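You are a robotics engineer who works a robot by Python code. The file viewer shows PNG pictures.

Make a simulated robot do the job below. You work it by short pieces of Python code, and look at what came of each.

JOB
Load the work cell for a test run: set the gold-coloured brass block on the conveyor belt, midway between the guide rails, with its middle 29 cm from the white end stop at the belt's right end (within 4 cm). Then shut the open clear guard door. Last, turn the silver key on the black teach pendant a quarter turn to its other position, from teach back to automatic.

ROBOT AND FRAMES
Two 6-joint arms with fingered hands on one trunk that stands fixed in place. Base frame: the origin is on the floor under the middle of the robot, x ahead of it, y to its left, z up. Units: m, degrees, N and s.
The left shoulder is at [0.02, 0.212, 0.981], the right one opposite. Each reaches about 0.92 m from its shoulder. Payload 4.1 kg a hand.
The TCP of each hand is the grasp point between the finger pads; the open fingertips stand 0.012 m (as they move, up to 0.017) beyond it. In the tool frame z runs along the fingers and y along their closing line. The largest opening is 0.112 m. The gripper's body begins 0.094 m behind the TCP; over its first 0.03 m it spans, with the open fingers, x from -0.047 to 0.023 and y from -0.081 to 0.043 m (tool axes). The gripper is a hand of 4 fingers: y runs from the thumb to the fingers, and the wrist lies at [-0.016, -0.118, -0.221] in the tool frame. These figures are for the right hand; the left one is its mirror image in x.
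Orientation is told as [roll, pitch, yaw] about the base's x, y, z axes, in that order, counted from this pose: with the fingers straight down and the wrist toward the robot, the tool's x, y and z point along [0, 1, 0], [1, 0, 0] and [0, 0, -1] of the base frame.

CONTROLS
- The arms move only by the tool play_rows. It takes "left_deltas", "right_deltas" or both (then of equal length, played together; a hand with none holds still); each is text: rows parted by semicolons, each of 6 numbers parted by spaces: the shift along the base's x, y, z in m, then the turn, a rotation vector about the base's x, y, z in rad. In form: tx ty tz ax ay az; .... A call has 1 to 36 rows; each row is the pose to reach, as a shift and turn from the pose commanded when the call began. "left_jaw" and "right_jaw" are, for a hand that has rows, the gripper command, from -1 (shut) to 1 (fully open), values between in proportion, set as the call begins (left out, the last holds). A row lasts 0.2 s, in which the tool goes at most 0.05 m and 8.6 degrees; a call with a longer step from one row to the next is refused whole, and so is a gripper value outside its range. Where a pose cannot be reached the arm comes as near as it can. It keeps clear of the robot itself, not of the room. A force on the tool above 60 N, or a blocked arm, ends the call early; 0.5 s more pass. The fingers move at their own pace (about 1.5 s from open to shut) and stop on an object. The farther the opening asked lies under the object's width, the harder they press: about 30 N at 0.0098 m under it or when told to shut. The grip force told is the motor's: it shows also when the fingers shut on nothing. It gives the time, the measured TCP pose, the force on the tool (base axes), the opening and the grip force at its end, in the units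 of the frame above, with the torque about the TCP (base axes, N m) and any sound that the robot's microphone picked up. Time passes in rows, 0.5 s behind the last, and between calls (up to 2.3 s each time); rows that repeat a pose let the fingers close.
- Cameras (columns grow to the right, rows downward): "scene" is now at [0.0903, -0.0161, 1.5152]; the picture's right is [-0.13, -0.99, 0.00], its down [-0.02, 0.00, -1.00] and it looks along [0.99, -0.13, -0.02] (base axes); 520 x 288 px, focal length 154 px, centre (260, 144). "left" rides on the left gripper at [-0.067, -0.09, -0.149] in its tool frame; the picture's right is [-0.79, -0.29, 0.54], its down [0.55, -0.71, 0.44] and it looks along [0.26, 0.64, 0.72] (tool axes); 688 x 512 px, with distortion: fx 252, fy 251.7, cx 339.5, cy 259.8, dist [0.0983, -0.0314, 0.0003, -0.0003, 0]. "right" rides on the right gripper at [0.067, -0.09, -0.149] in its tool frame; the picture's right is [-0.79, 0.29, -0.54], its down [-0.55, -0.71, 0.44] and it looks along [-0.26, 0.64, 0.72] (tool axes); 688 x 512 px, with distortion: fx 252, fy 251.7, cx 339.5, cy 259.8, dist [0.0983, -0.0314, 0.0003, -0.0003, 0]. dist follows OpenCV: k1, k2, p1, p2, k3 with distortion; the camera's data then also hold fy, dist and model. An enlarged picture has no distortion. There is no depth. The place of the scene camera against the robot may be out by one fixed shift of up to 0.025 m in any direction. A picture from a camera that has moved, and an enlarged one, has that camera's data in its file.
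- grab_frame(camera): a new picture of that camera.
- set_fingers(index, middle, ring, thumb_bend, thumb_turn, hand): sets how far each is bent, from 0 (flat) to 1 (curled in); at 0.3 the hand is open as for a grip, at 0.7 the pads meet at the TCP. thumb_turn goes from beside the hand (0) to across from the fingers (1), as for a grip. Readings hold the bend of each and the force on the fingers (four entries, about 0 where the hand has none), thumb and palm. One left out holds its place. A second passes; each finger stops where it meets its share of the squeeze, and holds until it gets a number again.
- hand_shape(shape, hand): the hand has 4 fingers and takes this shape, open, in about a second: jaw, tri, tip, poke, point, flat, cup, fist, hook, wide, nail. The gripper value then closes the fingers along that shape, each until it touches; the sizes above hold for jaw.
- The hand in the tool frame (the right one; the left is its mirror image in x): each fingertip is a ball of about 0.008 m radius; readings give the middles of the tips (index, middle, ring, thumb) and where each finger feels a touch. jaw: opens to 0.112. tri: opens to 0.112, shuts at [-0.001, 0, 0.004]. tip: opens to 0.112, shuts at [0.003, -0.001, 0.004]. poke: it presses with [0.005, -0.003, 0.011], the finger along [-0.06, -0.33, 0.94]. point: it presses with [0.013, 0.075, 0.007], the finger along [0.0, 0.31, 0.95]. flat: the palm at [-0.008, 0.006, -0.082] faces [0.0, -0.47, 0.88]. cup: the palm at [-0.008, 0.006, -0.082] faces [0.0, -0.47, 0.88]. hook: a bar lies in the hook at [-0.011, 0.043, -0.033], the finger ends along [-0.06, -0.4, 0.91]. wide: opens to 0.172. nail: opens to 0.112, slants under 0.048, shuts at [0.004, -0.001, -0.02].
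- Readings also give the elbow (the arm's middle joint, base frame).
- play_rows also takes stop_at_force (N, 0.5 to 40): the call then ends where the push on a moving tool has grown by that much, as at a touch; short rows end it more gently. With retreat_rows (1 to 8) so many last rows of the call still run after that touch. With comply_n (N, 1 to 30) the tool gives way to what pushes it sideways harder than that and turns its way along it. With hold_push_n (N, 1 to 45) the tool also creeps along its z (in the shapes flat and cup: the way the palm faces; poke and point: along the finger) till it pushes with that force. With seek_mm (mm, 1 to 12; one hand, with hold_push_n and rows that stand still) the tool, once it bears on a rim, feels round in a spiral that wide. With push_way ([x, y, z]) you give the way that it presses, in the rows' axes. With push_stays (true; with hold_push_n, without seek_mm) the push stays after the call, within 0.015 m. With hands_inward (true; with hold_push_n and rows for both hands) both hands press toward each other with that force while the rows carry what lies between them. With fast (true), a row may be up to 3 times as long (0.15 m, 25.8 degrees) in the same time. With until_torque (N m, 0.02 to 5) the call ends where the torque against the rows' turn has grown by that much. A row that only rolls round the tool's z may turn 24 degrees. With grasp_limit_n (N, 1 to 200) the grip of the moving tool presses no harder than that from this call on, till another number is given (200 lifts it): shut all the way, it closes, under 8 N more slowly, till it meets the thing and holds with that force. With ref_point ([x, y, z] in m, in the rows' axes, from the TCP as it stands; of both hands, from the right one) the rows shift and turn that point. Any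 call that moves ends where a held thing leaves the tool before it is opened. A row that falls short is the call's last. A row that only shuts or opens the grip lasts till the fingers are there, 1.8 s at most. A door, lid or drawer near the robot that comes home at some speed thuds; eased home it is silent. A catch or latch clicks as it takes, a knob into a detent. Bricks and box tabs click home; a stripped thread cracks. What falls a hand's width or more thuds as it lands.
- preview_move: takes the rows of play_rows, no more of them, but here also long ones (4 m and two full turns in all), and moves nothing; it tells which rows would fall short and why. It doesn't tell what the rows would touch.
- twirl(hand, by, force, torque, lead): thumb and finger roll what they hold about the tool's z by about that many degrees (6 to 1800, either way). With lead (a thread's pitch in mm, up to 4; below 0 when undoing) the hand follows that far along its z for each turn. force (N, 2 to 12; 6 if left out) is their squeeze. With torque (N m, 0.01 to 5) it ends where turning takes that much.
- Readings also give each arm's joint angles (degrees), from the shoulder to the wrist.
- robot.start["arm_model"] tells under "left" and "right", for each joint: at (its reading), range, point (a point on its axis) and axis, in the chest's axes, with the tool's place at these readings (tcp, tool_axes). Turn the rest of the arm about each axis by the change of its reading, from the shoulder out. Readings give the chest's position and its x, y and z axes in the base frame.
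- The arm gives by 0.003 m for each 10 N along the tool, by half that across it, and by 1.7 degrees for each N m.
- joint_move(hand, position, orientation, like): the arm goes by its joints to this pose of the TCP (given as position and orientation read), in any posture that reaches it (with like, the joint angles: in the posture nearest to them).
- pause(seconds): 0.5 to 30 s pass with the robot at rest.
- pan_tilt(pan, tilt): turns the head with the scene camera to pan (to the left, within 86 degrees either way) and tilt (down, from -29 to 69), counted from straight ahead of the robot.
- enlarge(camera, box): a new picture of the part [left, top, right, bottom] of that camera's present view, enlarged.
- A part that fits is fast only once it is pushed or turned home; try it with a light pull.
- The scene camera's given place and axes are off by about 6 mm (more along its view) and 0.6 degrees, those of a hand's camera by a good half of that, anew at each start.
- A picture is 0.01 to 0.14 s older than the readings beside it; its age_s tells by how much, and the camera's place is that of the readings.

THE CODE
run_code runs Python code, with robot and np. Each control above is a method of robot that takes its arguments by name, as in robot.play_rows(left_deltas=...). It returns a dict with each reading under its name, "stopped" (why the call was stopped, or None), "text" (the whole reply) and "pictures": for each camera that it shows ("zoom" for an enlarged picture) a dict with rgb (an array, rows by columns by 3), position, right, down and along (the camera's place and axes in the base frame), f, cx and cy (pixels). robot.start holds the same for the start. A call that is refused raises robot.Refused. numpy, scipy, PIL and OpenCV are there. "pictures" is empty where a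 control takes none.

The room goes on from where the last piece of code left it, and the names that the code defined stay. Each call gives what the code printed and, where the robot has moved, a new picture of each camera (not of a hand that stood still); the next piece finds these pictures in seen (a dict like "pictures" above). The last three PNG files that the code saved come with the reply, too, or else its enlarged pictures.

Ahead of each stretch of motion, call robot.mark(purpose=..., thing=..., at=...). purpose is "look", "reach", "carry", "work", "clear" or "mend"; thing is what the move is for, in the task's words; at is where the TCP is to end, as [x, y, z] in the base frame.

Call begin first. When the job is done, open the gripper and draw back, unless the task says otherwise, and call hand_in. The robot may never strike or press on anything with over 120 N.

Request:
begin()

```text
The code runs in /workdir/runs/start0.
time_s: 0.0
left_position: [0.3945, 0.2117, 1.1831]
left_orientation: [0.0, 0.0, 0.0]
left_force: [0.7, 0.3, 0.0]
left_wrist_torque: [-0.01, 0.02, 0.0]
left_opening: 0.1114
left_gripper_force: 0.1
left_shape: jaw
left_bend: [0.3, 0.3, 0.3, 0.3, 0.97]
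left_finger forces: [0.1, 0.0, 0.1, 0.0, 0.1, 0.1]
left_fingertips: [[-0.0119, 0.063, 0.0036], [0.0108, 0.0636, 0.0043], [0.035, 0.0637, 0.0003], [-0.0001, -0.0639, 0.0023]]
left_joint angles: [-36.4, -6.6, 0.0, 106.0, -40.0, 63.9, 42.4]
left_elbow: [0.0128, 0.3443, 1.3304]
right_position: [0.3945, -0.212, 1.1828]
right_orientation: [0.2, 0.0, 0.3]
right_force: [0.1, 0.2, 0.6]
right_wrist_torque: [-0.01, -0.03, 0.03]
right_opening: 0.1114
right_gripper_force: 0.1
right_shape: jaw
right_bend: [0.3, 0.3, 0.3, 0.3, 0.97]
right_finger forces: [0.0, 0.1, 0.0, 0.1, 0.0, 0.1]
right_fingertips: [[0.0118, 0.0625, 0.0041], [-0.0114, 0.0635, 0.0042], [-0.0343, 0.0637, -0.0001], [0.0004, -0.0639, 0.0023]]
right_joint angles: [-36.4, -6.5, 0.0, 105.9, -39.9, 63.8, 42.3]
right_elbow: [0.0117, -0.3429, 1.3297]
chest position: [0.0004, -0.0011, 0.9803]
chest axes: [[1.0, 0.0, 0.0], [0.0, 1.0, 0.0], [0.0, 0.0, 1.0]]
head pan, tilt: [-7.6, 1.1]
at 0 s; pictures: scene, right, left
```

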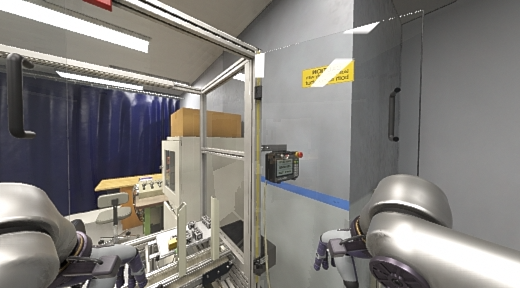

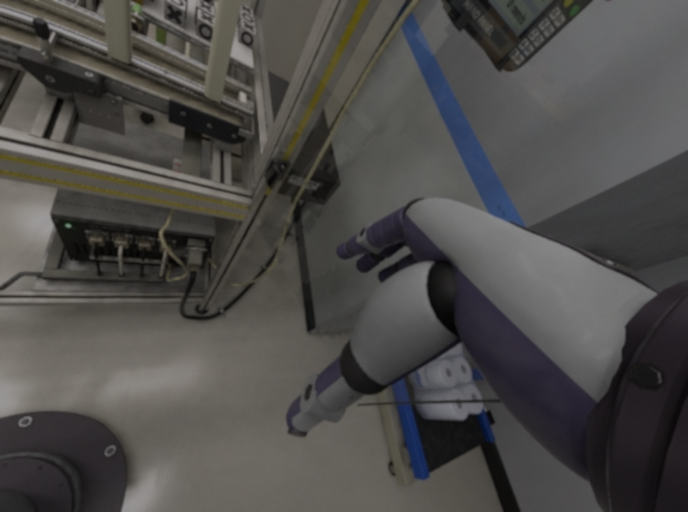

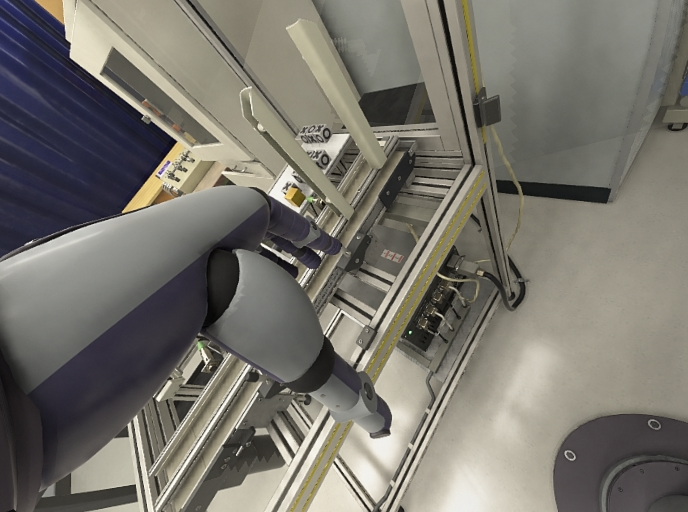

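```python
import numpy as np
from PIL import Image
st=robot.start
print(st.keys())
for k,v in st['pictures'].items():
    print(k,{a:b for a,b in v.items() if a!='rgb'})
print(st['arm_model'])
Image.fromarray(st['pictures']['scene']['rgb']).resize((1560,864),Image.LANCZOS).save('s0.png')
```

```text
dict_keys(['stopped', 'text', 'time_s', 'left_position', 'left_orientation', 'left_force', 'left_wrist_torque', 'left_opening', 'left_gripper_force', 'left_shape', 'left_bend', 'left_finger forces', 'left_fingertips', 'left_joint angles', 'left_elbow', 'right_position', 'right_orientation', 'right_force', 'right_wrist_torque', 'right_opening', 'right_gripper_force', 'right_shape', 'right_bend', 'right_finger forces', 'right_fingertips', 'right_joint angles', 'right_elbow', 'chest position', 'chest axes', 'head pan, tilt', 'pictures', 'arm_model'])
scene {'position': array([ 0.0903, -0.0161,  1.5152]), 'right': array([-0.1329, -0.9911,  0.    ]), 'down': array([-0.0198,  0.0027, -0.9998]), 'along': array([ 0.9909, -0.1328, -0.02  ]), 'f': 154.4, 'cx': 260.0, 'cy': 144.0, 'age_s': 0.051}
right {'position': array([ 0.3054, -0.1447,  1.332 ]), 'right': array([ 0.2877, -0.7928,  0.5372]), 'down': array([-0.7098, -0.5531, -0.4363]), 'along': array([ 0.6431, -0.2558, -0.7219]), 'f': 252.0, 'cx': 339.5, 'cy': 259.8, 'fy': 251.7, 'dist': array([ 0.0983, -0.0314,  0.0003, -0.0003,  0.    ]), 'model': 'radial', 'age_s': 0.051}
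left {'position': array([0.3063, 0.1451, 1.3313]), 'right': array([-0.2861, -0.7927, -0.5383]), 'down': array([-0.71  ,  0.5526, -0.4365]), 'along': array([ 0.6434,  0.2574, -0.721 ]), 'f': 252.0, 'cx': 339.5, 'cy': 259.8, 'fy': 251.7, 'dist': array([ 0.0983, -0.0314,  0.0003, -0.0003,  0.    ]), 'model': 'radial', 'age_s': 0.019}
{'left': {'at': [-36.41, -6.56, 0.0, 105.95, -39.98, 63.91, 42.42], 'range': [[-129.0, 129.0], [-84.0, 118.0], [0.0, 0.0], [2.0, 147.0], [-164.0, 164.0], [-115.0, 115.0], [-172.0, 172.0]], 'point': [[0.02, 0.1566, -0.1514], [0.02, 0.2119, 0.0], [0.0097, 0.2571, 0.1016], [0.0148, 0.3437, 0.35], [0.0909, 0.2983, 0.3891], [0.2763, 0.2287, 0.4235], [0.3184, 0.2287, 0.3676]], 'axis': [[0.0, 0.3429, 0.9394], [0.5936, 0.756, -0.276], [0.0, 0.0, 0.0], [0.5936, 0.756, -0.276], [-0.794, 0.606, -0.0475], [0.5392, 0.7383, 0.4053], [-0.6014, 0.0006, 0.799]], 'slides': [False, False, False, False, False, False, False], 'tcp': [0.3943, 0.2121, 0.2021], 'tool_axes': [[0.0003, 1.0, -0.0005], [1.0, -0.0003, -0.0006], [-0.0006, -0.0005, -1.0]]}, 'right': {'at': [-36.36, -6.53, 0.0, 105.87, -39.87, 63.85, 42.29], 'range': [[-129.0, 129.0], [-84.0, 118.0], [0.0, 0.0], [2.0, 147.0], [-164.0, 164.0], [-115.0, 115.0], [-172.0, 172.0]], 'point': [[0.02, -0.1566, -0.1514], [0.02, -0.2119, 0.0], [0.0098, -0.257, 0.1016], [0.015, -0.3436, 0.35], [0.0911, -0.2983, 0.3892], [0.2765, -0.229, 0.4237], [0.3186, -0.2288, 0.3677]], 'axis': [[0.0, 0.3429, -0.9394], [-0.5929, 0.7564, 0.2761], [0.0, 0.0, 0.0], [-0.5929, 0.7564, 0.2761], [0.7946, 0.6052, 0.0482], [-0.5388, 0.7396, -0.4034], [0.6014, 0.0024, -0.799]], 'slides': [False, False, False, False, False, False, False], 'tcp': [0.3946, -0.2119, 0.2023], 'tool_axes': [[-0.0017, 1.0, 0.0017], [1.0, 0.0017, -0.0005], [-0.0005, 0.0017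, -1.0]]}}
at 0 s; pictures: s0.png
```

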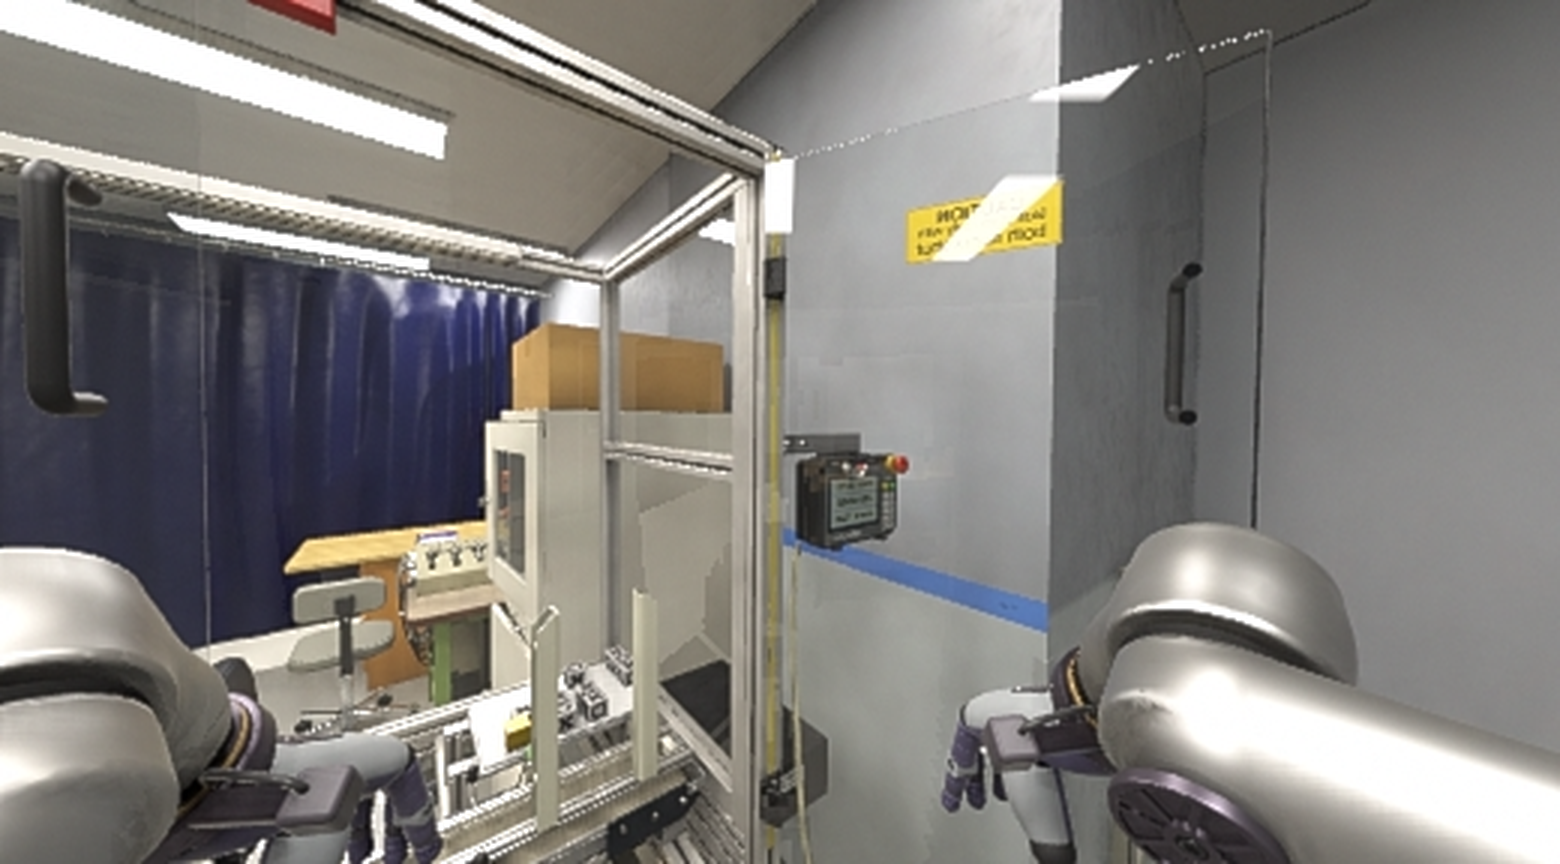

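```python
import pickle
P={}
def save(name,p):
    P[name]=p
    Image.fromarray(p['rgb']).save(name+'.png')
def enl(name,cam,box):
    r=robot.enlarge(camera=cam,box=box)
    p=r['pictures']['zoom']; save(name,p)
    print(name,p['rgb'].shape,{a:b for a,b in p.items() if a!='rgb'})
    return p
for k in ['scene','left','right']: P[k+'0']=st['pictures'][k]
enl('pend0','scene',[245,130,325,190])
enl('blk0','scene',[130,180,260,288])
enl('blkL0','left',[240,100,420,280])
```

```text
pend0 (288, 520, 3) {'position': array([ 0.0903, -0.0161,  1.5152]), 'right': array([-0.1329, -0.9911,  0.    ]), 'down': array([-0.0198,  0.0027, -0.9998]), 'along': array([ 0.9909, -0.1328, -0.02  ]), 'f': 741.2, 'cx': 140.0, 'cy': 67.2, 'age_s': 0.051}
blk0 (288, 520, 3) {'position': array([ 0.0903, -0.0161,  1.5152]), 'right': array([-0.1329, -0.9911,  0.    ]), 'down': array([-0.0198,  0.0027, -0.9998]), 'along': array([ 0.9909, -0.1328, -0.02  ]), 'f': 411.8, 'cx': 433.3, 'cy': -96.0, 'age_s': 0.051}
blkL0 (510, 688, 3) {'position': array([0.3063, 0.1451, 1.3313]), 'right': array([-0.2861, -0.7927, -0.5383]), 'down': array([-0.71  ,  0.5526, -0.4365]), 'along': array([ 0.6434,  0.2574, -0.721 ]), 'f': 732.8, 'cx': 370.6, 'cy': 450.7, 'age_s': 0.019}
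at 0 s; pictures: pend0.png, blk0.png, blkL0.png
```

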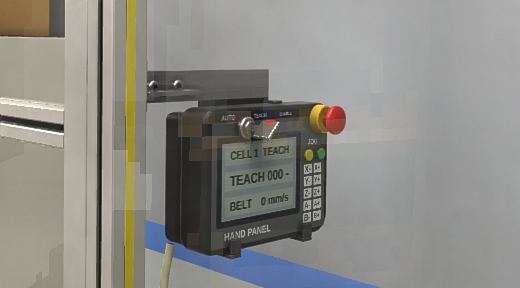

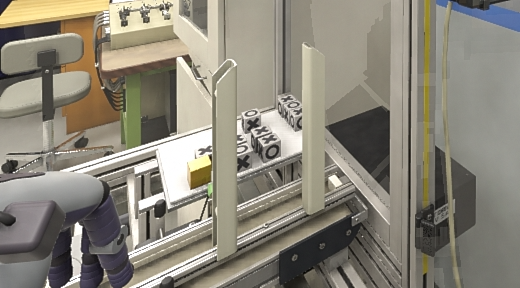

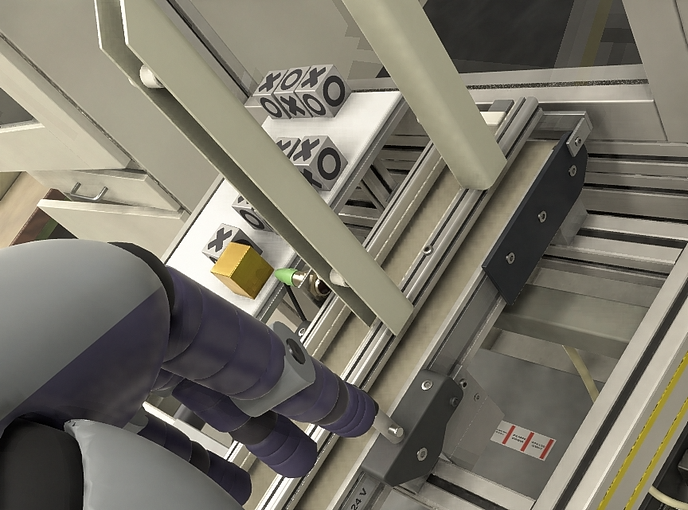

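```python
robot.mark(purpose="look",thing="conveyor belt and brass block",at=[0.3945,0.2117,1.1831])
r=robot.pan_tilt(pan=12,tilt=35)
print(r['text'])
def grab(name,cam):
    p=robot.grab_frame(camera=cam)['pictures'][cam]; P[name]=p; return p
def mosaic(name,cam,box,z):
    # tile enlargements to a high-res picture; box in present view; returns camera dict
    W,H=(520,288) if cam=='scene' else (688,512)
    l,t,r_,b=box
    tw,th=W/z,H/z
    nx=int(np.ceil((r_-l)/tw-1e-6)); ny=int(np.ceil((b-t)/th-1e-6))
    out=None
    tiles=[]
    for j in range(ny):
        for i in range(nx):
            x0=min(l+i*tw,W-tw); y0=min(t+j*th,H-th)
            p=robot.enlarge(camera=cam,box=[x0,y0,x0+tw,y0+th])['pictures']['zoom']
            tiles.append(p)
    f=tiles[0]['f']; cx=tiles[0]['cx']; cy=tiles[0]['cy']
    offs=[(int(round(cx-p['cx'])),int(round(cy-p['cy']))) for p in tiles]
    WW=max(o[0]+p['rgb'].shape[1] for o,p in zip(offs,tiles)); HH=max(o[1]+p['rgb'].shape[0] for o,p in zip(offs,tiles))
    out=np.zeros((HH,WW,3),np.uint8)
    for o,p in zip(offs,tiles):
        h,w=p['rgb'].shape[:2]; out[o[1]:o[1]+h,o[0]:o[0]+w]=p['rgb']
    q=dict(tiles[0]); q['rgb']=out
    print(name,[ (round(p['f'],1),round(p['cx'],1),round(p['cy'],1)) for p in tiles][:5],out.shape)
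    save(name,q); return q
q=mosaic('m1','scene',[0,0,520,288],4)
print({a:b for a,b in q.items() if a!='rgb'})
```

```text
time_s: 1.4
left_position: [0.3945, 0.2117, 1.1831]
left_orientation: [0.0, 0.0, 0.0]
left_force: [-0.2, -0.5, -0.3]
left_wrist_torque: [0.06, 0.0, 0.02]
left_opening: 0.1114
left_gripper_force: 0.1
left_shape: jaw
left_bend: [0.3, 0.3, 0.3, 0.3, 0.97]
left_finger forces: [0.0, 0.1, 0.0, 0.0, 0.1, 0.0]
left_fingertips: [[-0.0119, 0.063, 0.0036], [0.0108, 0.0636, 0.0043], [0.035, 0.0637, 0.0003], [-0.0001, -0.0639, 0.0023]]
left_joint angles: [-36.4, -6.6, 0.0, 106.0, -40.0, 63.9, 42.4]
left_elbow: [0.0128, 0.3443, 1.3304]
right_position: [0.3945, -0.212, 1.1828]
right_orientation: [0.2, 0.0, 0.3]
right_force: [0.2, 0.2, -0.2]
right_wrist_torque: [-0.03, -0.02, 0.0]
right_opening: 0.1114
right_gripper_force: 0.1
right_shape: jaw
right_bend: [0.3, 0.3, 0.3, 0.3, 0.97]
right_finger forces: [0.1, 0.0, 0.0, 0.0, 0.0, 0.0]
right_fingertips: [[0.0118, 0.0625, 0.0041], [-0.0114, 0.0635, 0.0042], [-0.0343, 0.0637, -0.0001], [0.0004, -0.0639, 0.0023]]
right_joint angles: [-36.4, -6.5, 0.0, 105.9, -39.9, 63.8, 42.3]
right_elbow: [0.0117, -0.3429, 1.3297]
chest position: [0.0004, -0.0011, 0.9803]
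chest axes: [[1.0, 0.0, 0.0], [0.0, 1.0, 0.0], [0.0, 0.0, 1.0]]
head pan, tilt: [12.0, 35.0]
m1 [(617.7, 1040.0, 576.0), (617.7, 520.0, 576.0), (617.7, 0.0, 576.0), (617.7, -520.0, 576.0), (617.7, 1040.0, 288.0)] (1152, 2080, 3)
{'position': array([0.0809, 0.0235, 1.4437]), 'right': array([ 0.2072, -0.9783,  0.    ]), 'down': array([-0.5616, -0.1189, -0.8188]), 'along': array([ 0.801 ,  0.1696, -0.5741]), 'f': 617.7, 'cx': 1040.0, 'cy': 576.0, 'age_s': 0.044}
at 1 s; pictures: scene
```

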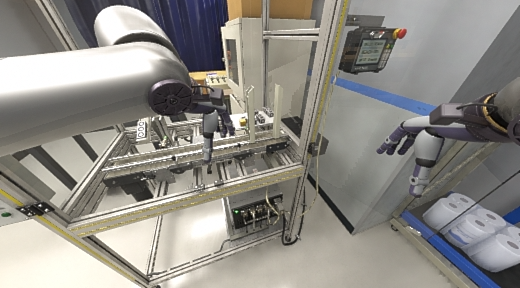

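View /workdir/runs/start0/m1.png

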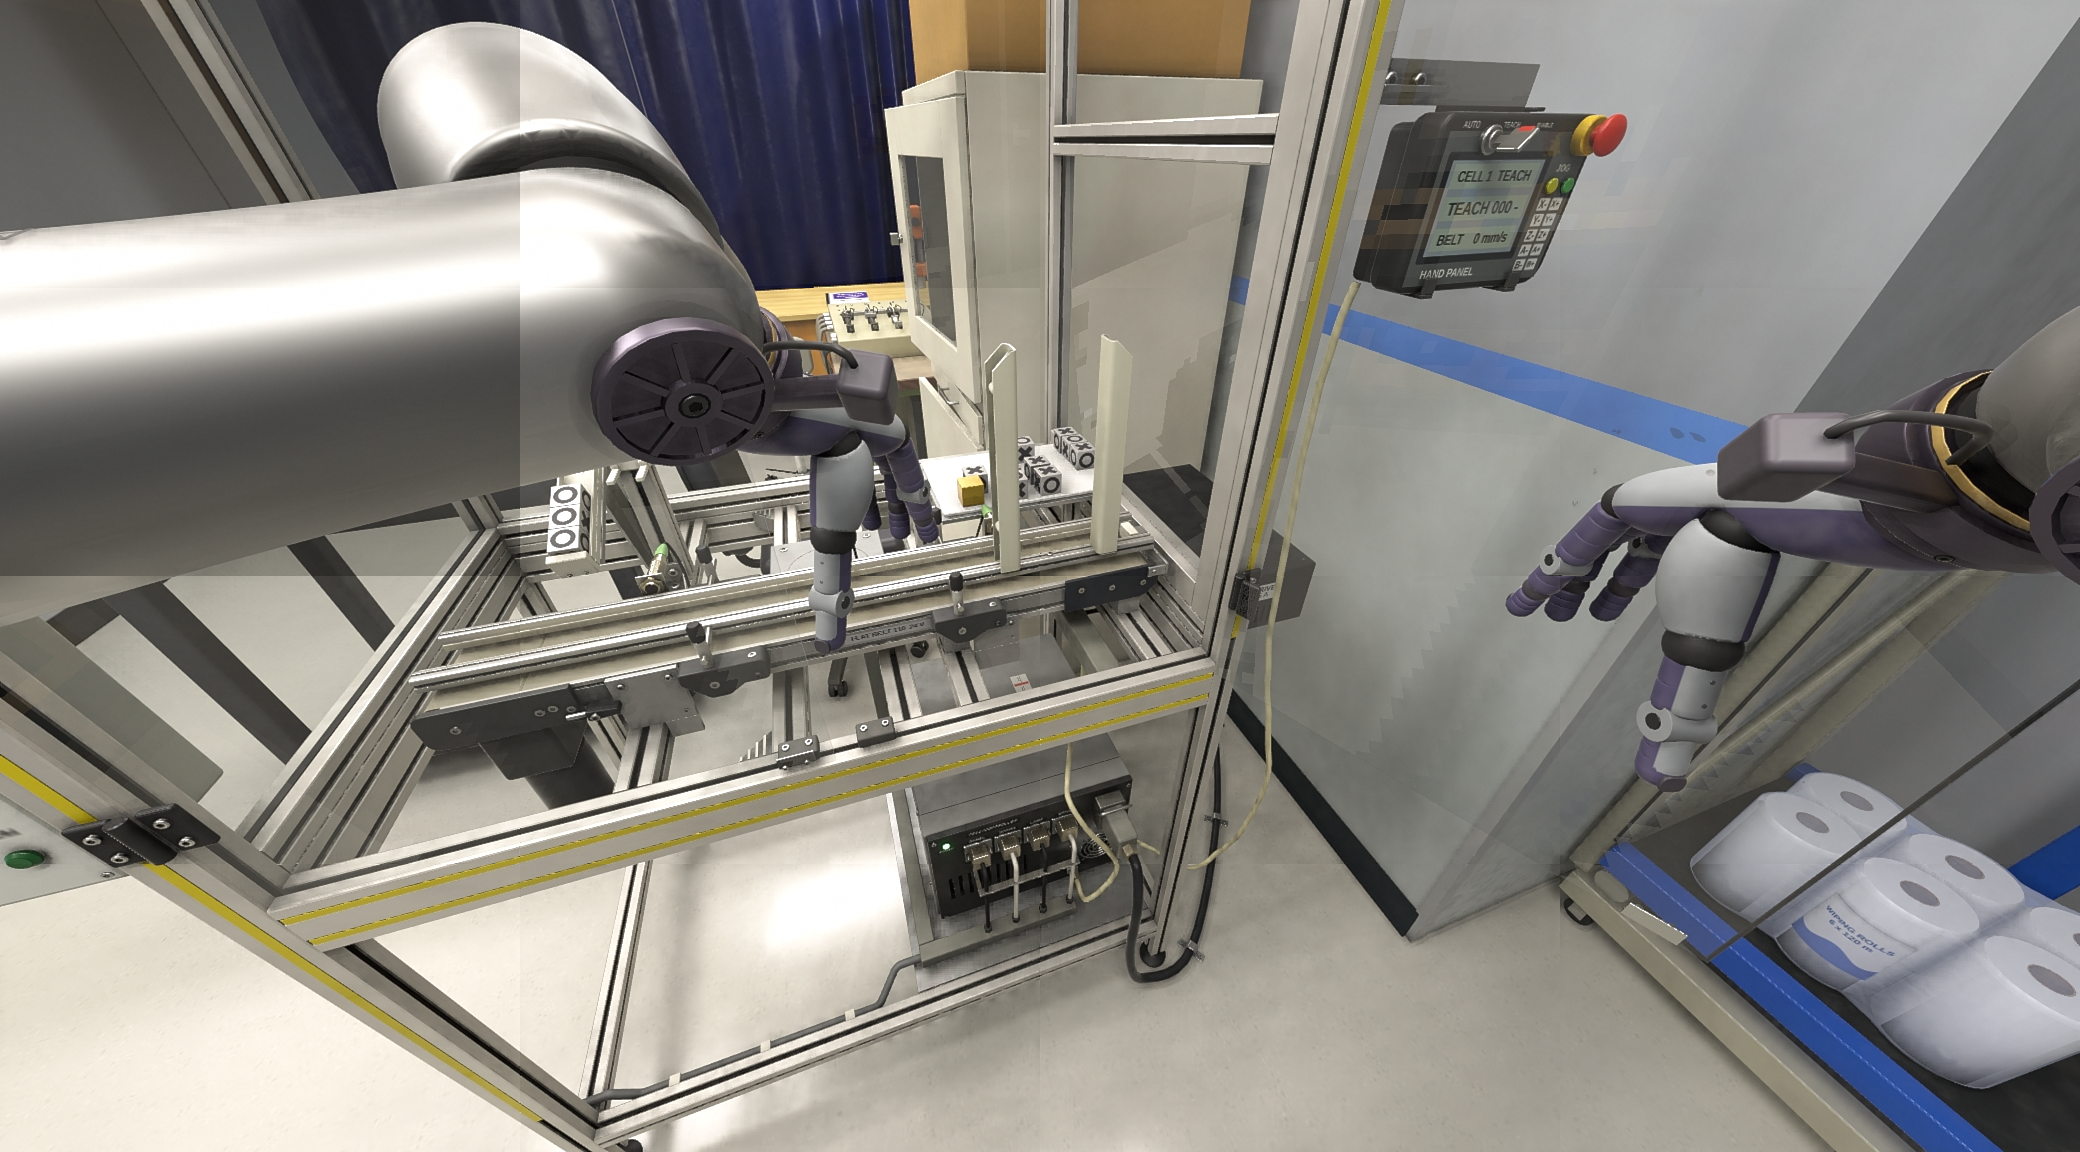

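```python
q=mosaic('mL','left',[0,0,688,512],3)
q=mosaic('mR','right',[0,0,688,512],3)
```

```text
Traceback (most recent call last):
  File "code4", line 2, in <module>
    q=mosaic('mL','left',[0,0,688,512],3)
  File "code3", line 25, in mosaic
    h,w=p['rgb'].shape[:2]; out[o[1]:o[1]+h,o[0]:o[0]+w]=p['rgb']
                            ~~~^^^^^^^^^^^^^^^^^^^^^^^^^
ValueError: could not broadcast input array from shape (510,688,3) into shape (0,688,3)
at 1 s; pictures: 029_zoom.png, 030_zoom.png, 031_zoom.png
```

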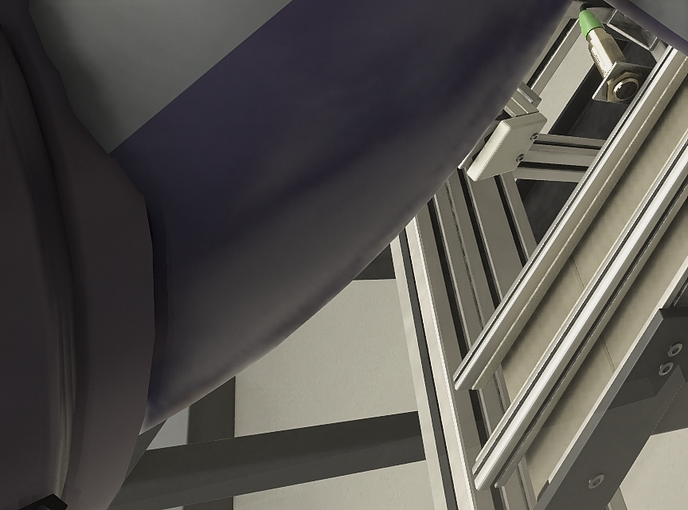

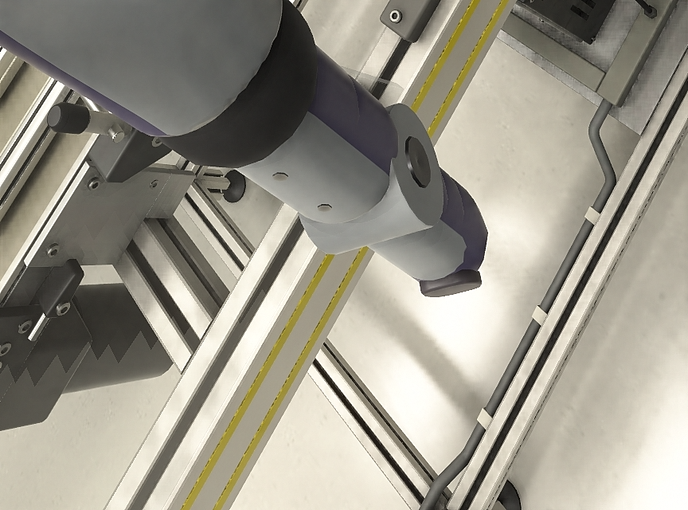

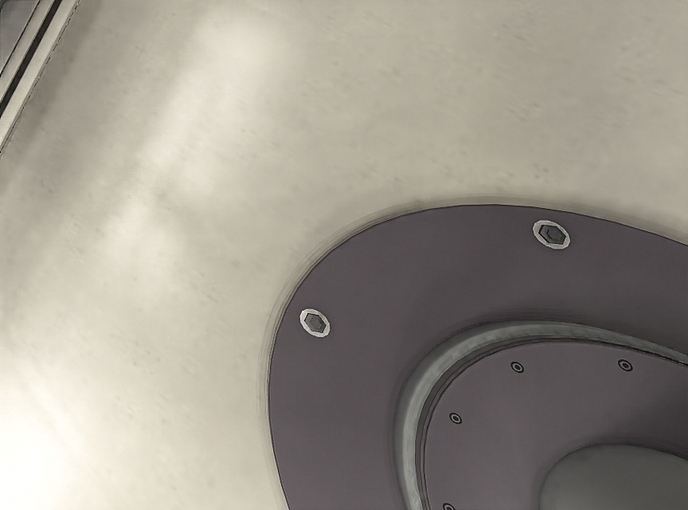

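```python
import cv2
def ray(p,u,v):
    if 'dist' in p and p.get('dist') is not None:
        K=np.array([[p['f'],0,p['cx']],[0,p['fy'],p['cy']],[0,0,1]])
        x,y=cv2.undistortPoints(np.array([[[u,v]]],float),K,np.array(p['dist']))[0,0]
    else:
        x=(u-p['cx'])/p['f']; y=(v-p['cy'])/p.get('fy',p['f'])
    d=x*np.array(p['right'])+y*np.array(p['down'])+np.array(p['along'])
    return np.array(p['position']),d/np.linalg.norm(d)
def proj(p,X):
    d=np.array(X,float)-p['position']
    M=np.array([p['right'],p['down'],p['along']]).T
    c=np.linalg.solve(M,d.T).T
    x=c[...,0]/c[...,2]; y=c[...,1]/c[...,2]
    if p.get('dist') is not None:
        k=p['dist']; r2=x*x+y*y; s=1+k[0]*r2+k[1]*r2*r2; x=x*s; y=y*s
    return np.stack([p['cx']+p['f']*x,p['cy']+p.get('fy',p['f'])*y],-1)
def tri(*obs):
    A=np.zeros((3,3)); b=np.zeros(3); R=[]
    for n,u,v in obs:
        o,d=ray(P[n],u,v); M=np.eye(3)-np.outer(d,d); A+=M; b+=M@o; R.append((o,M))
    X=np.linalg.solve(A,b)
    return X.round(4),[round(float(np.linalg.norm(M@(X-o))),4) for o,M in R]
def onz(n,u,v,z):
    o,d=ray(P[n],u,v); return (o+d*(z-o[2])/d[2]).round(4)
def mosaic(name,cam,box,z):
    W,H=(520,288) if cam=='scene' else (688,512)
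    l,t,r_,b=box
    tw,th=W/z,H/z
    nx=max(1,int(np.ceil((r_-l)/tw*1.15-0.15-1e-6))); ny=max(1,int(np.ceil((b-t)/th*1.15-0.15-1e-6)))
    xs=np.linspace(l,max(l,r_-tw),nx); ys=np.linspace(t,max(t,b-th),ny)
    base=robot.grab_frame(camera=cam)['pictures'][cam]
    tiles=[robot.enlarge(camera=cam,box=[float(min(x,W-tw)),float(min(y,H-th)),float(min(x,W-tw)+tw),float(min(y,H-th)+th)])['pictures']['zoom'] for y in ys for x in xs]
    f=base['f']*z
    cx=(base['cx']-l)*z; cy=(base['cy']-t)*z
    WW=int((r_-l)*z); HH=int((b-t)*z)
    uu,vv=np.meshgrid(np.arange(WW),np.arange(HH))
    x=(uu-cx)/f; y=(vv-cy)/f
    acc=np.zeros((HH,WW,3)); ws=np.zeros((HH,WW))
    for p in tiles:
        mx=(x*p['f']+p['cx']).astype(np.float32); my=(y*p['f']+p['cy']).astype(np.float32)
        h,w=p['rgb'].shape[:2]
        wt=np.clip(np.minimum(np.minimum(mx+1,w-mx),np.minimum(my+1,h-my)),0,40)
        acc+=cv2.remap(p['rgb'],mx,my,cv2.INTER_CUBIC,borderMode=cv2.BORDER_REPLICATE)*wt[...,None]; ws+=wt
    out=(acc/np.maximum(ws,1e-6)[...,None]).clip(0,255).astype(np.uint8)
    q={k:tiles[0][k] for k in ['position','right','down','along']}; q.update(f=f,cx=cx,cy=cy,rgb=out)
    save(name,q); return q
q=mosaic('mL','left',[0,0,688,512],3)
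q=mosaic('mR','right',[0,0,688,512],3)
print(q['rgb'].shape)
Image.fromarray(np.zeros((4,4,3),np.uint8)).save('dummy.png')
```

```text
(1536, 2064, 3)
at 1 s; pictures: none, as the robot has not moved
```

View /workdir/runs/start0/mL.png

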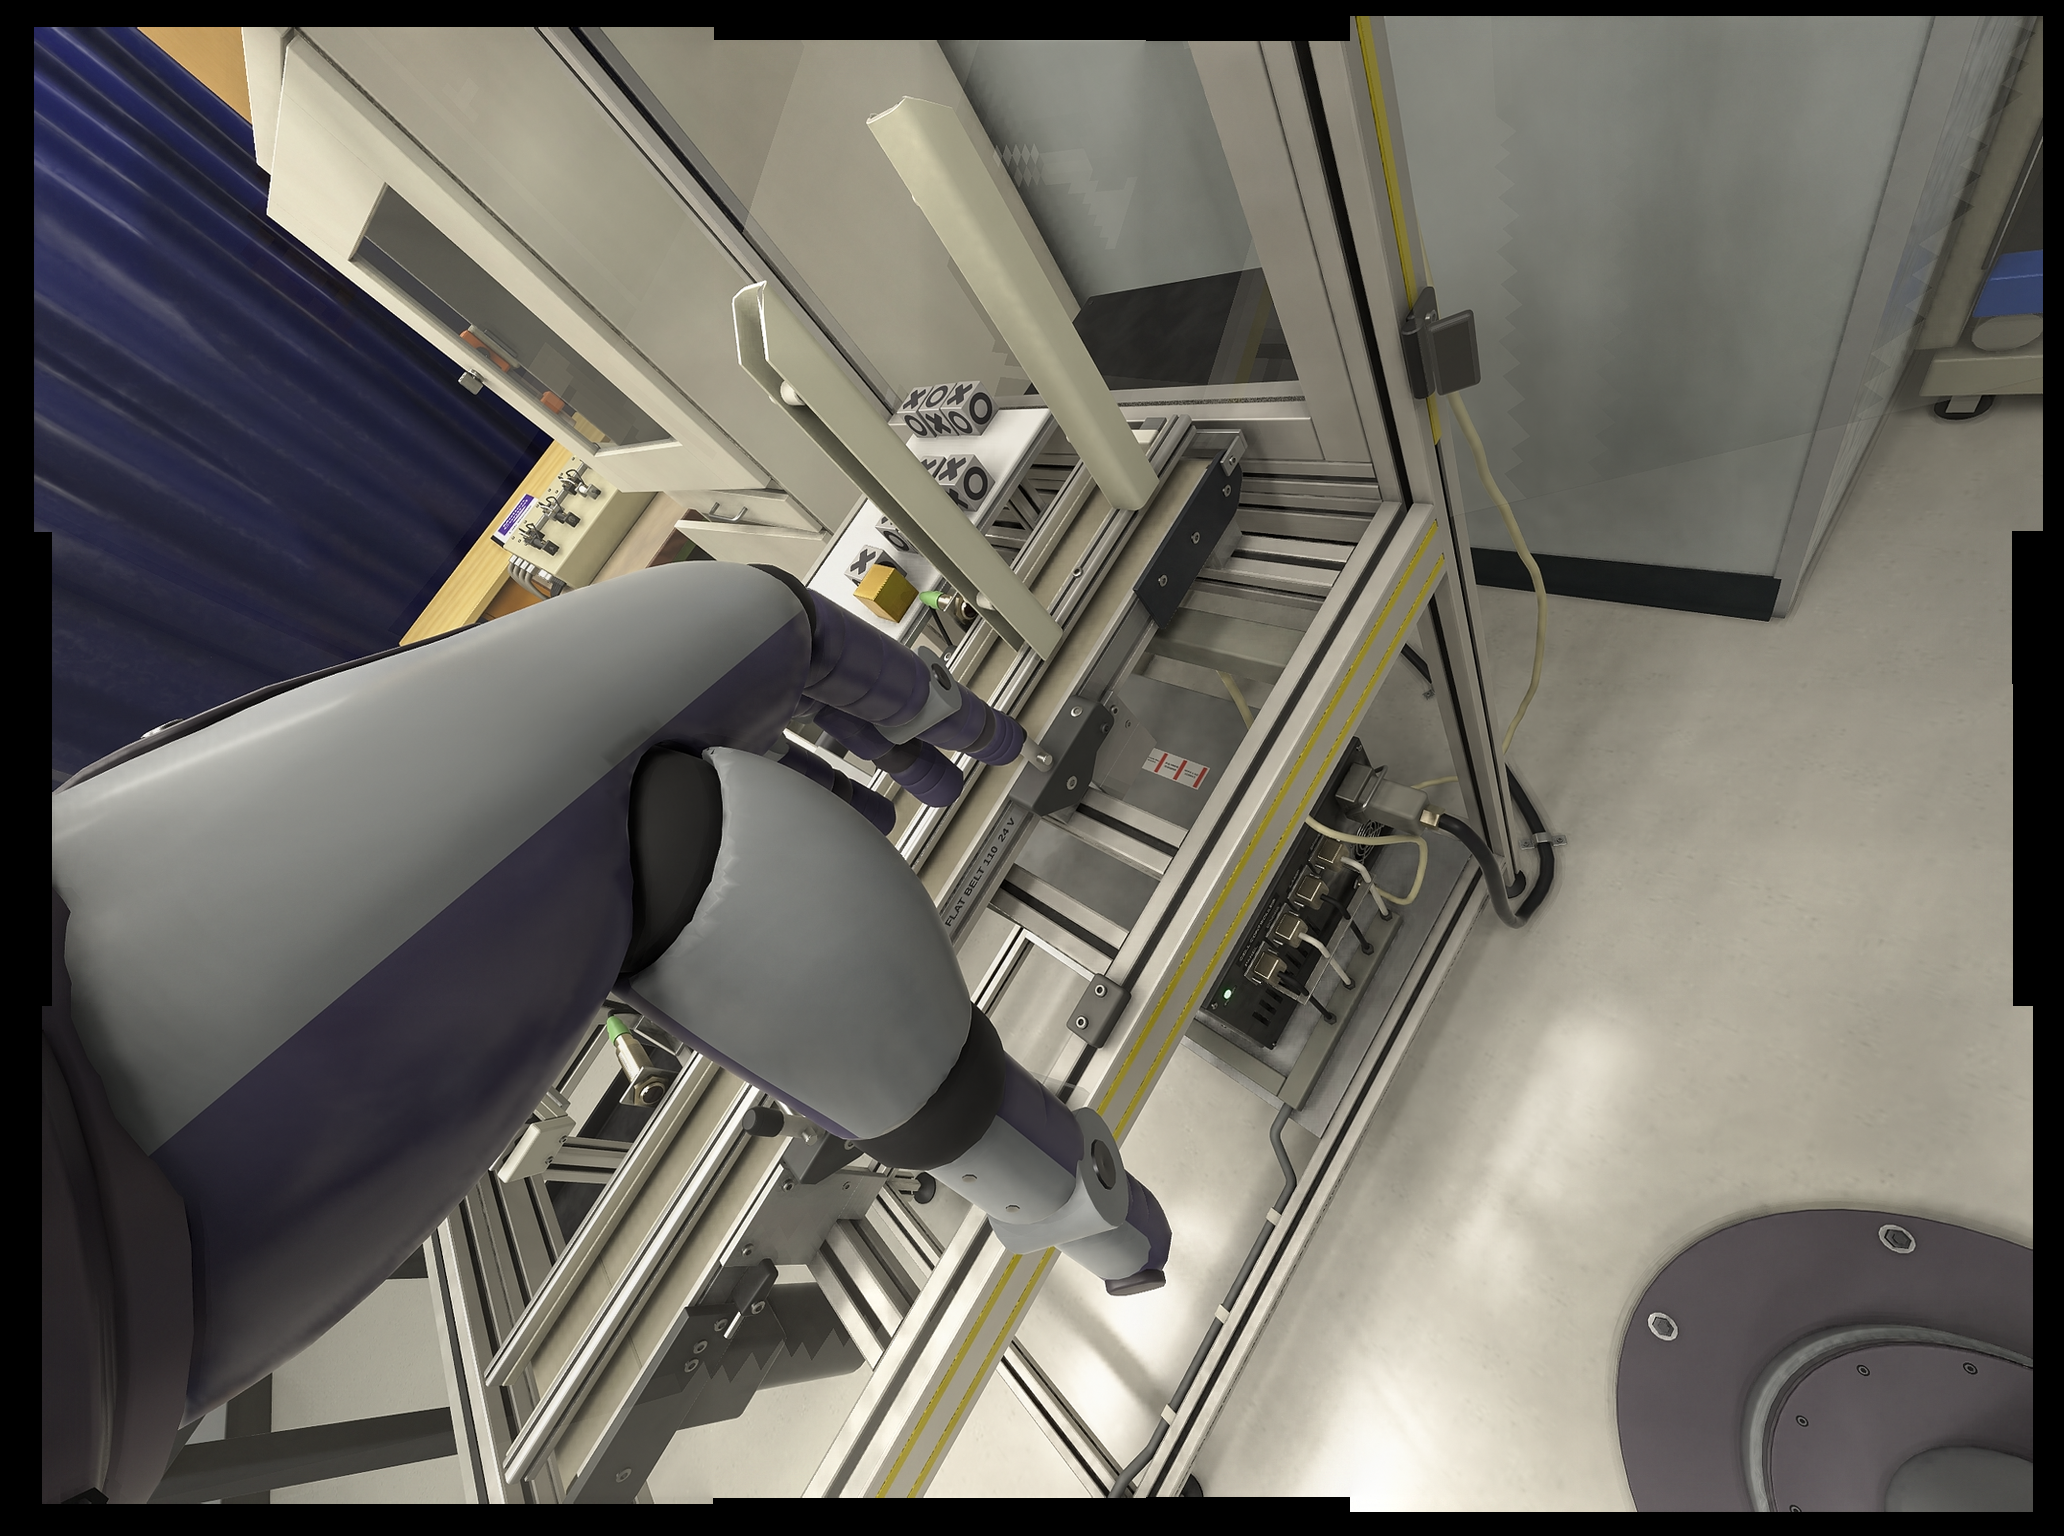

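View /workdir/runs/start0/mR.png

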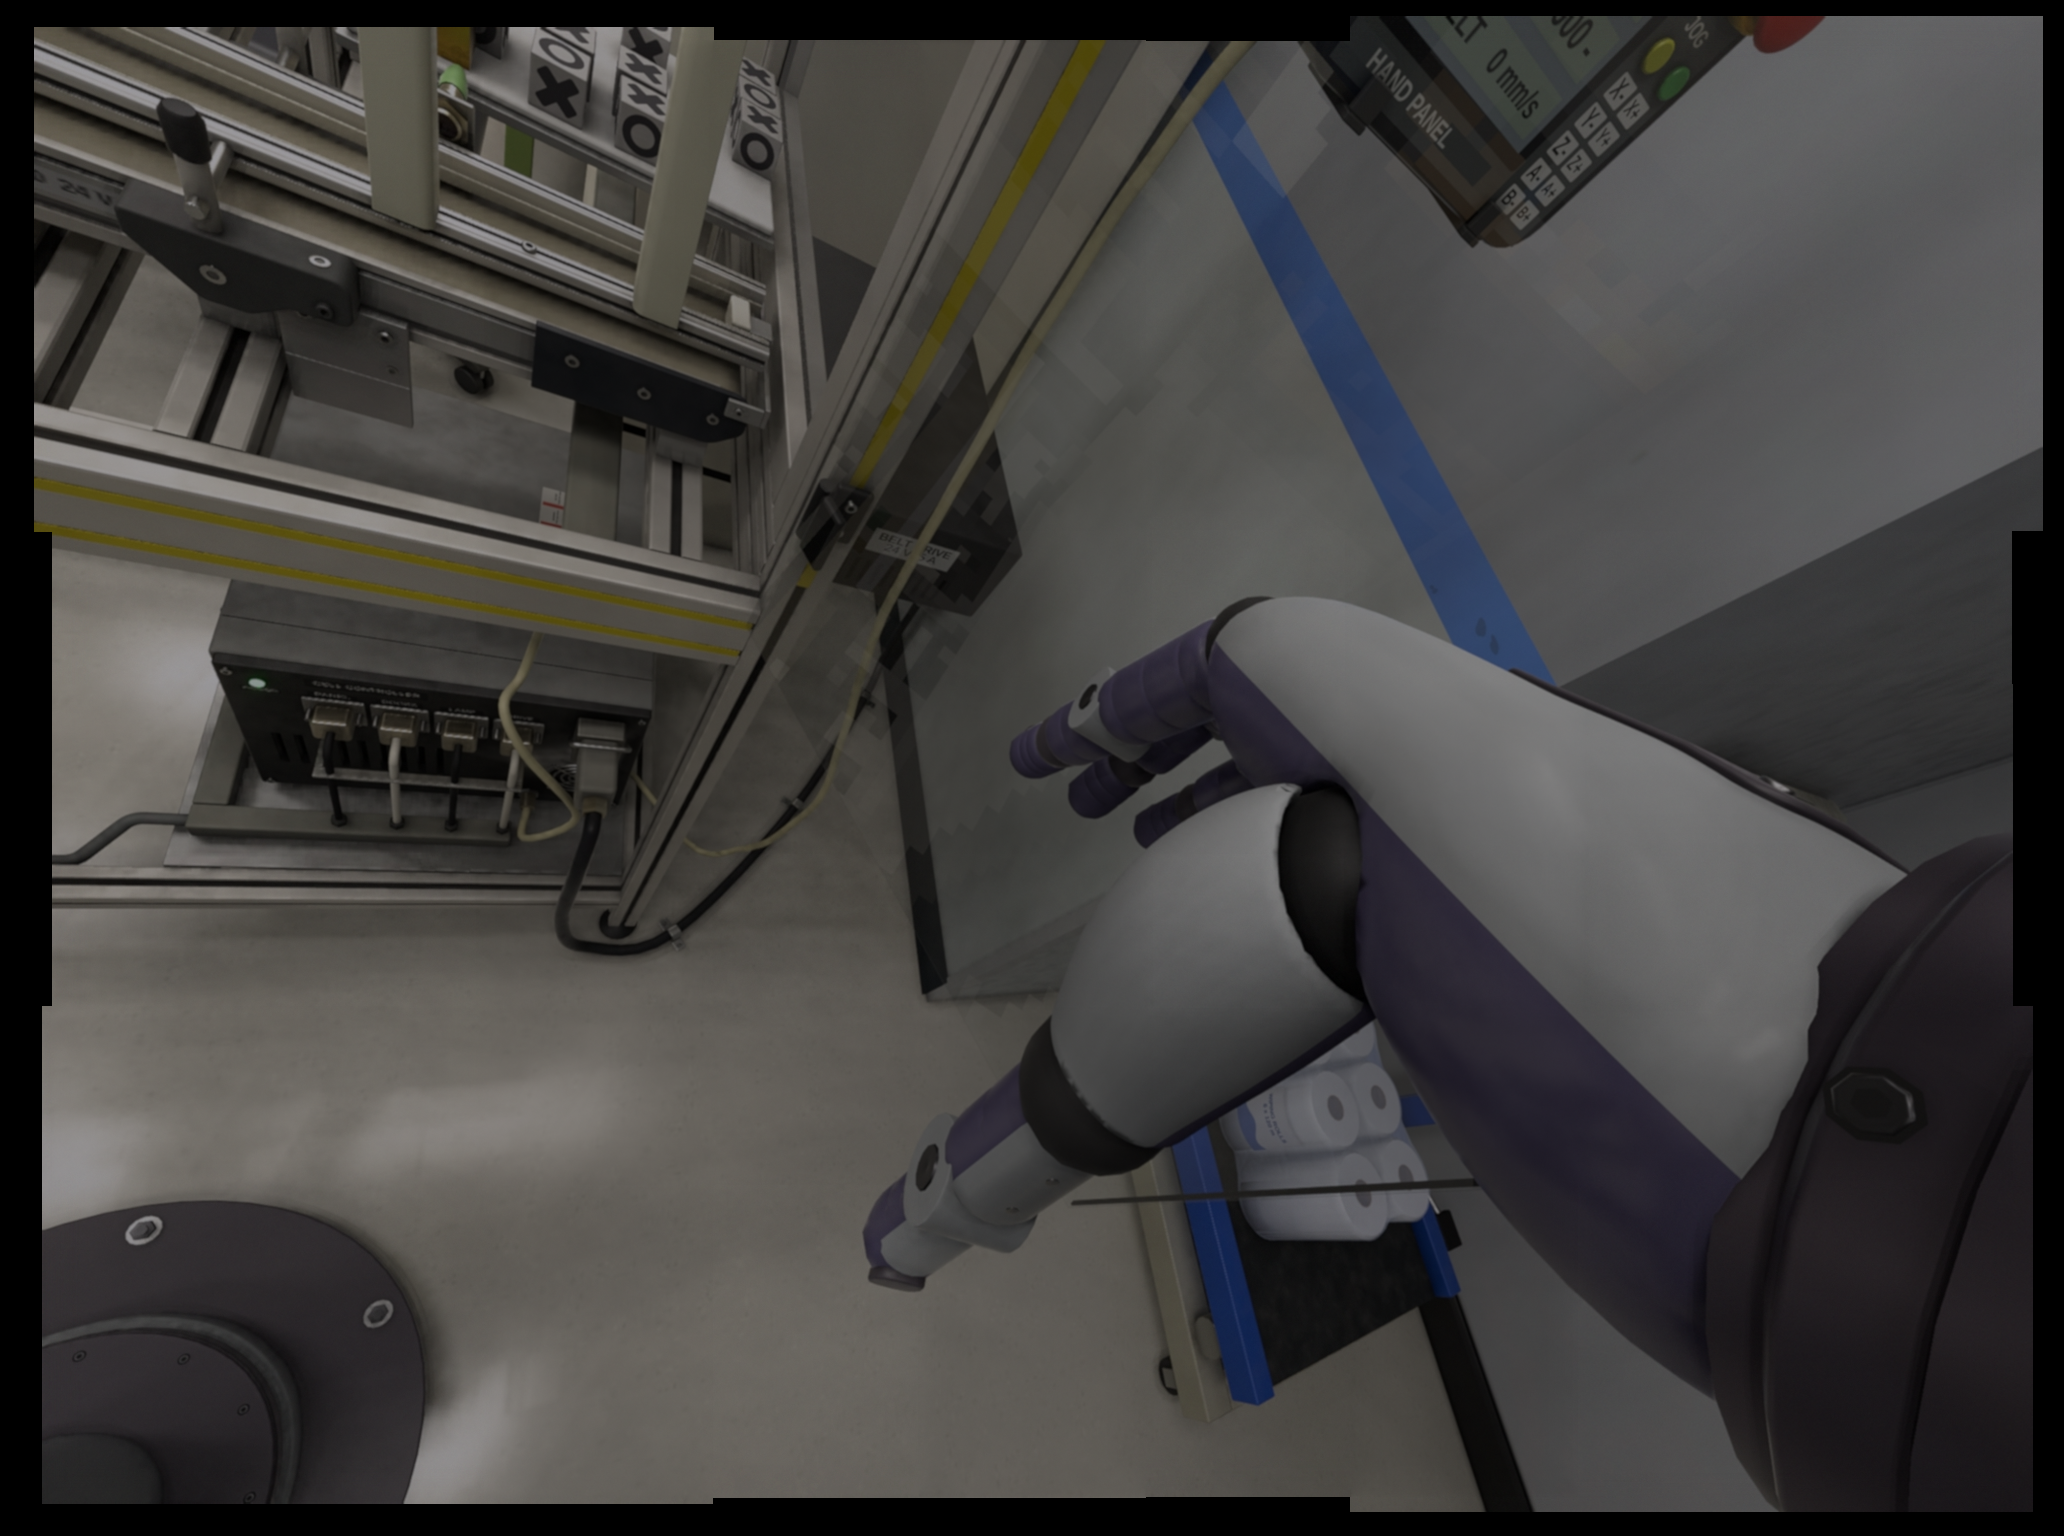

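```python
pts={'s1':((1081,590),(1162,580),(572,361)),'s2':((1112,587),(1195,537),(644,393)),'s3':((1144,584),(1227,491),(712,419)),
'br':((963,631),(1072,782),(212,274)),'led':((946,846),(1227,993),(257,683)),'rs':((1051,552),(1077,572),(529,246)),'bt':((995,603),(1076,711),(319,261))}
for k,(a,b,c) in pts.items():
    X,e=tri(('mL',*b),('mR',*c))
    print(k,X,e,proj(P['m1'],X).round(1),a, tri(('m1',*a),('mL',*b),('mR',*c)))
mosaic('s_blk','scene',[220,95,307,143],6)
q=mosaic('s_blk2','scene',[200,70,330,190],8)
q=mosaic('L_blk','left',[250,110,430,280],6)
```

```text
s1 [0.7529 0.1227 0.9219] [0.0016, 0.0016] [1070.5  603.5] (1081, 590) (array([0.744 , 0.1157, 0.9384]), [0.0142, 0.0089, 0.0077])
s2 [0.7761 0.0837 0.9166] [0.0014, 0.0014] [1100.4  600.1] (1112, 587) (array([0.767 , 0.0772, 0.9329]), [0.0149, 0.0095, 0.0075])
s3 [0.7998 0.0434 0.9149] [0.0009, 0.0009] [1130.6  594.8] (1144, 584) (array([0.7909, 0.0369, 0.9294]), [0.0151, 0.01, 0.0065])
br [0.6452 0.2564 0.9136] [0.0015, 0.0015] [953.9 645.4] (963, 631) (array([0.6367, 0.2456, 0.9329]), [0.0117, 0.0077, 0.0078])
led [0.6469 0.3275 0.4024] [0.0001, 0.0001] [939.1 855.3] (946, 846) (array([0.6374, 0.3135, 0.439 ]), [0.0082, 0.0079, 0.0051])
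rs [0.7721 0.1705 0.9624] [0.0015, 0.0015] [1039.5  567.6] (1051, 552) (array([0.7616, 0.1615, 0.9799]), [0.0161, 0.01, 0.0087])
bt [0.6793 0.2253 0.936 ] [0.0016, 0.0016] [983.6 618.7] (995, 603) (array([0.6691, 0.214 , 0.9562]), [0.014, 0.0094, 0.0085])
at 1 s; pictures: s_blk.png, s_blk2.png, L_blk.png
```

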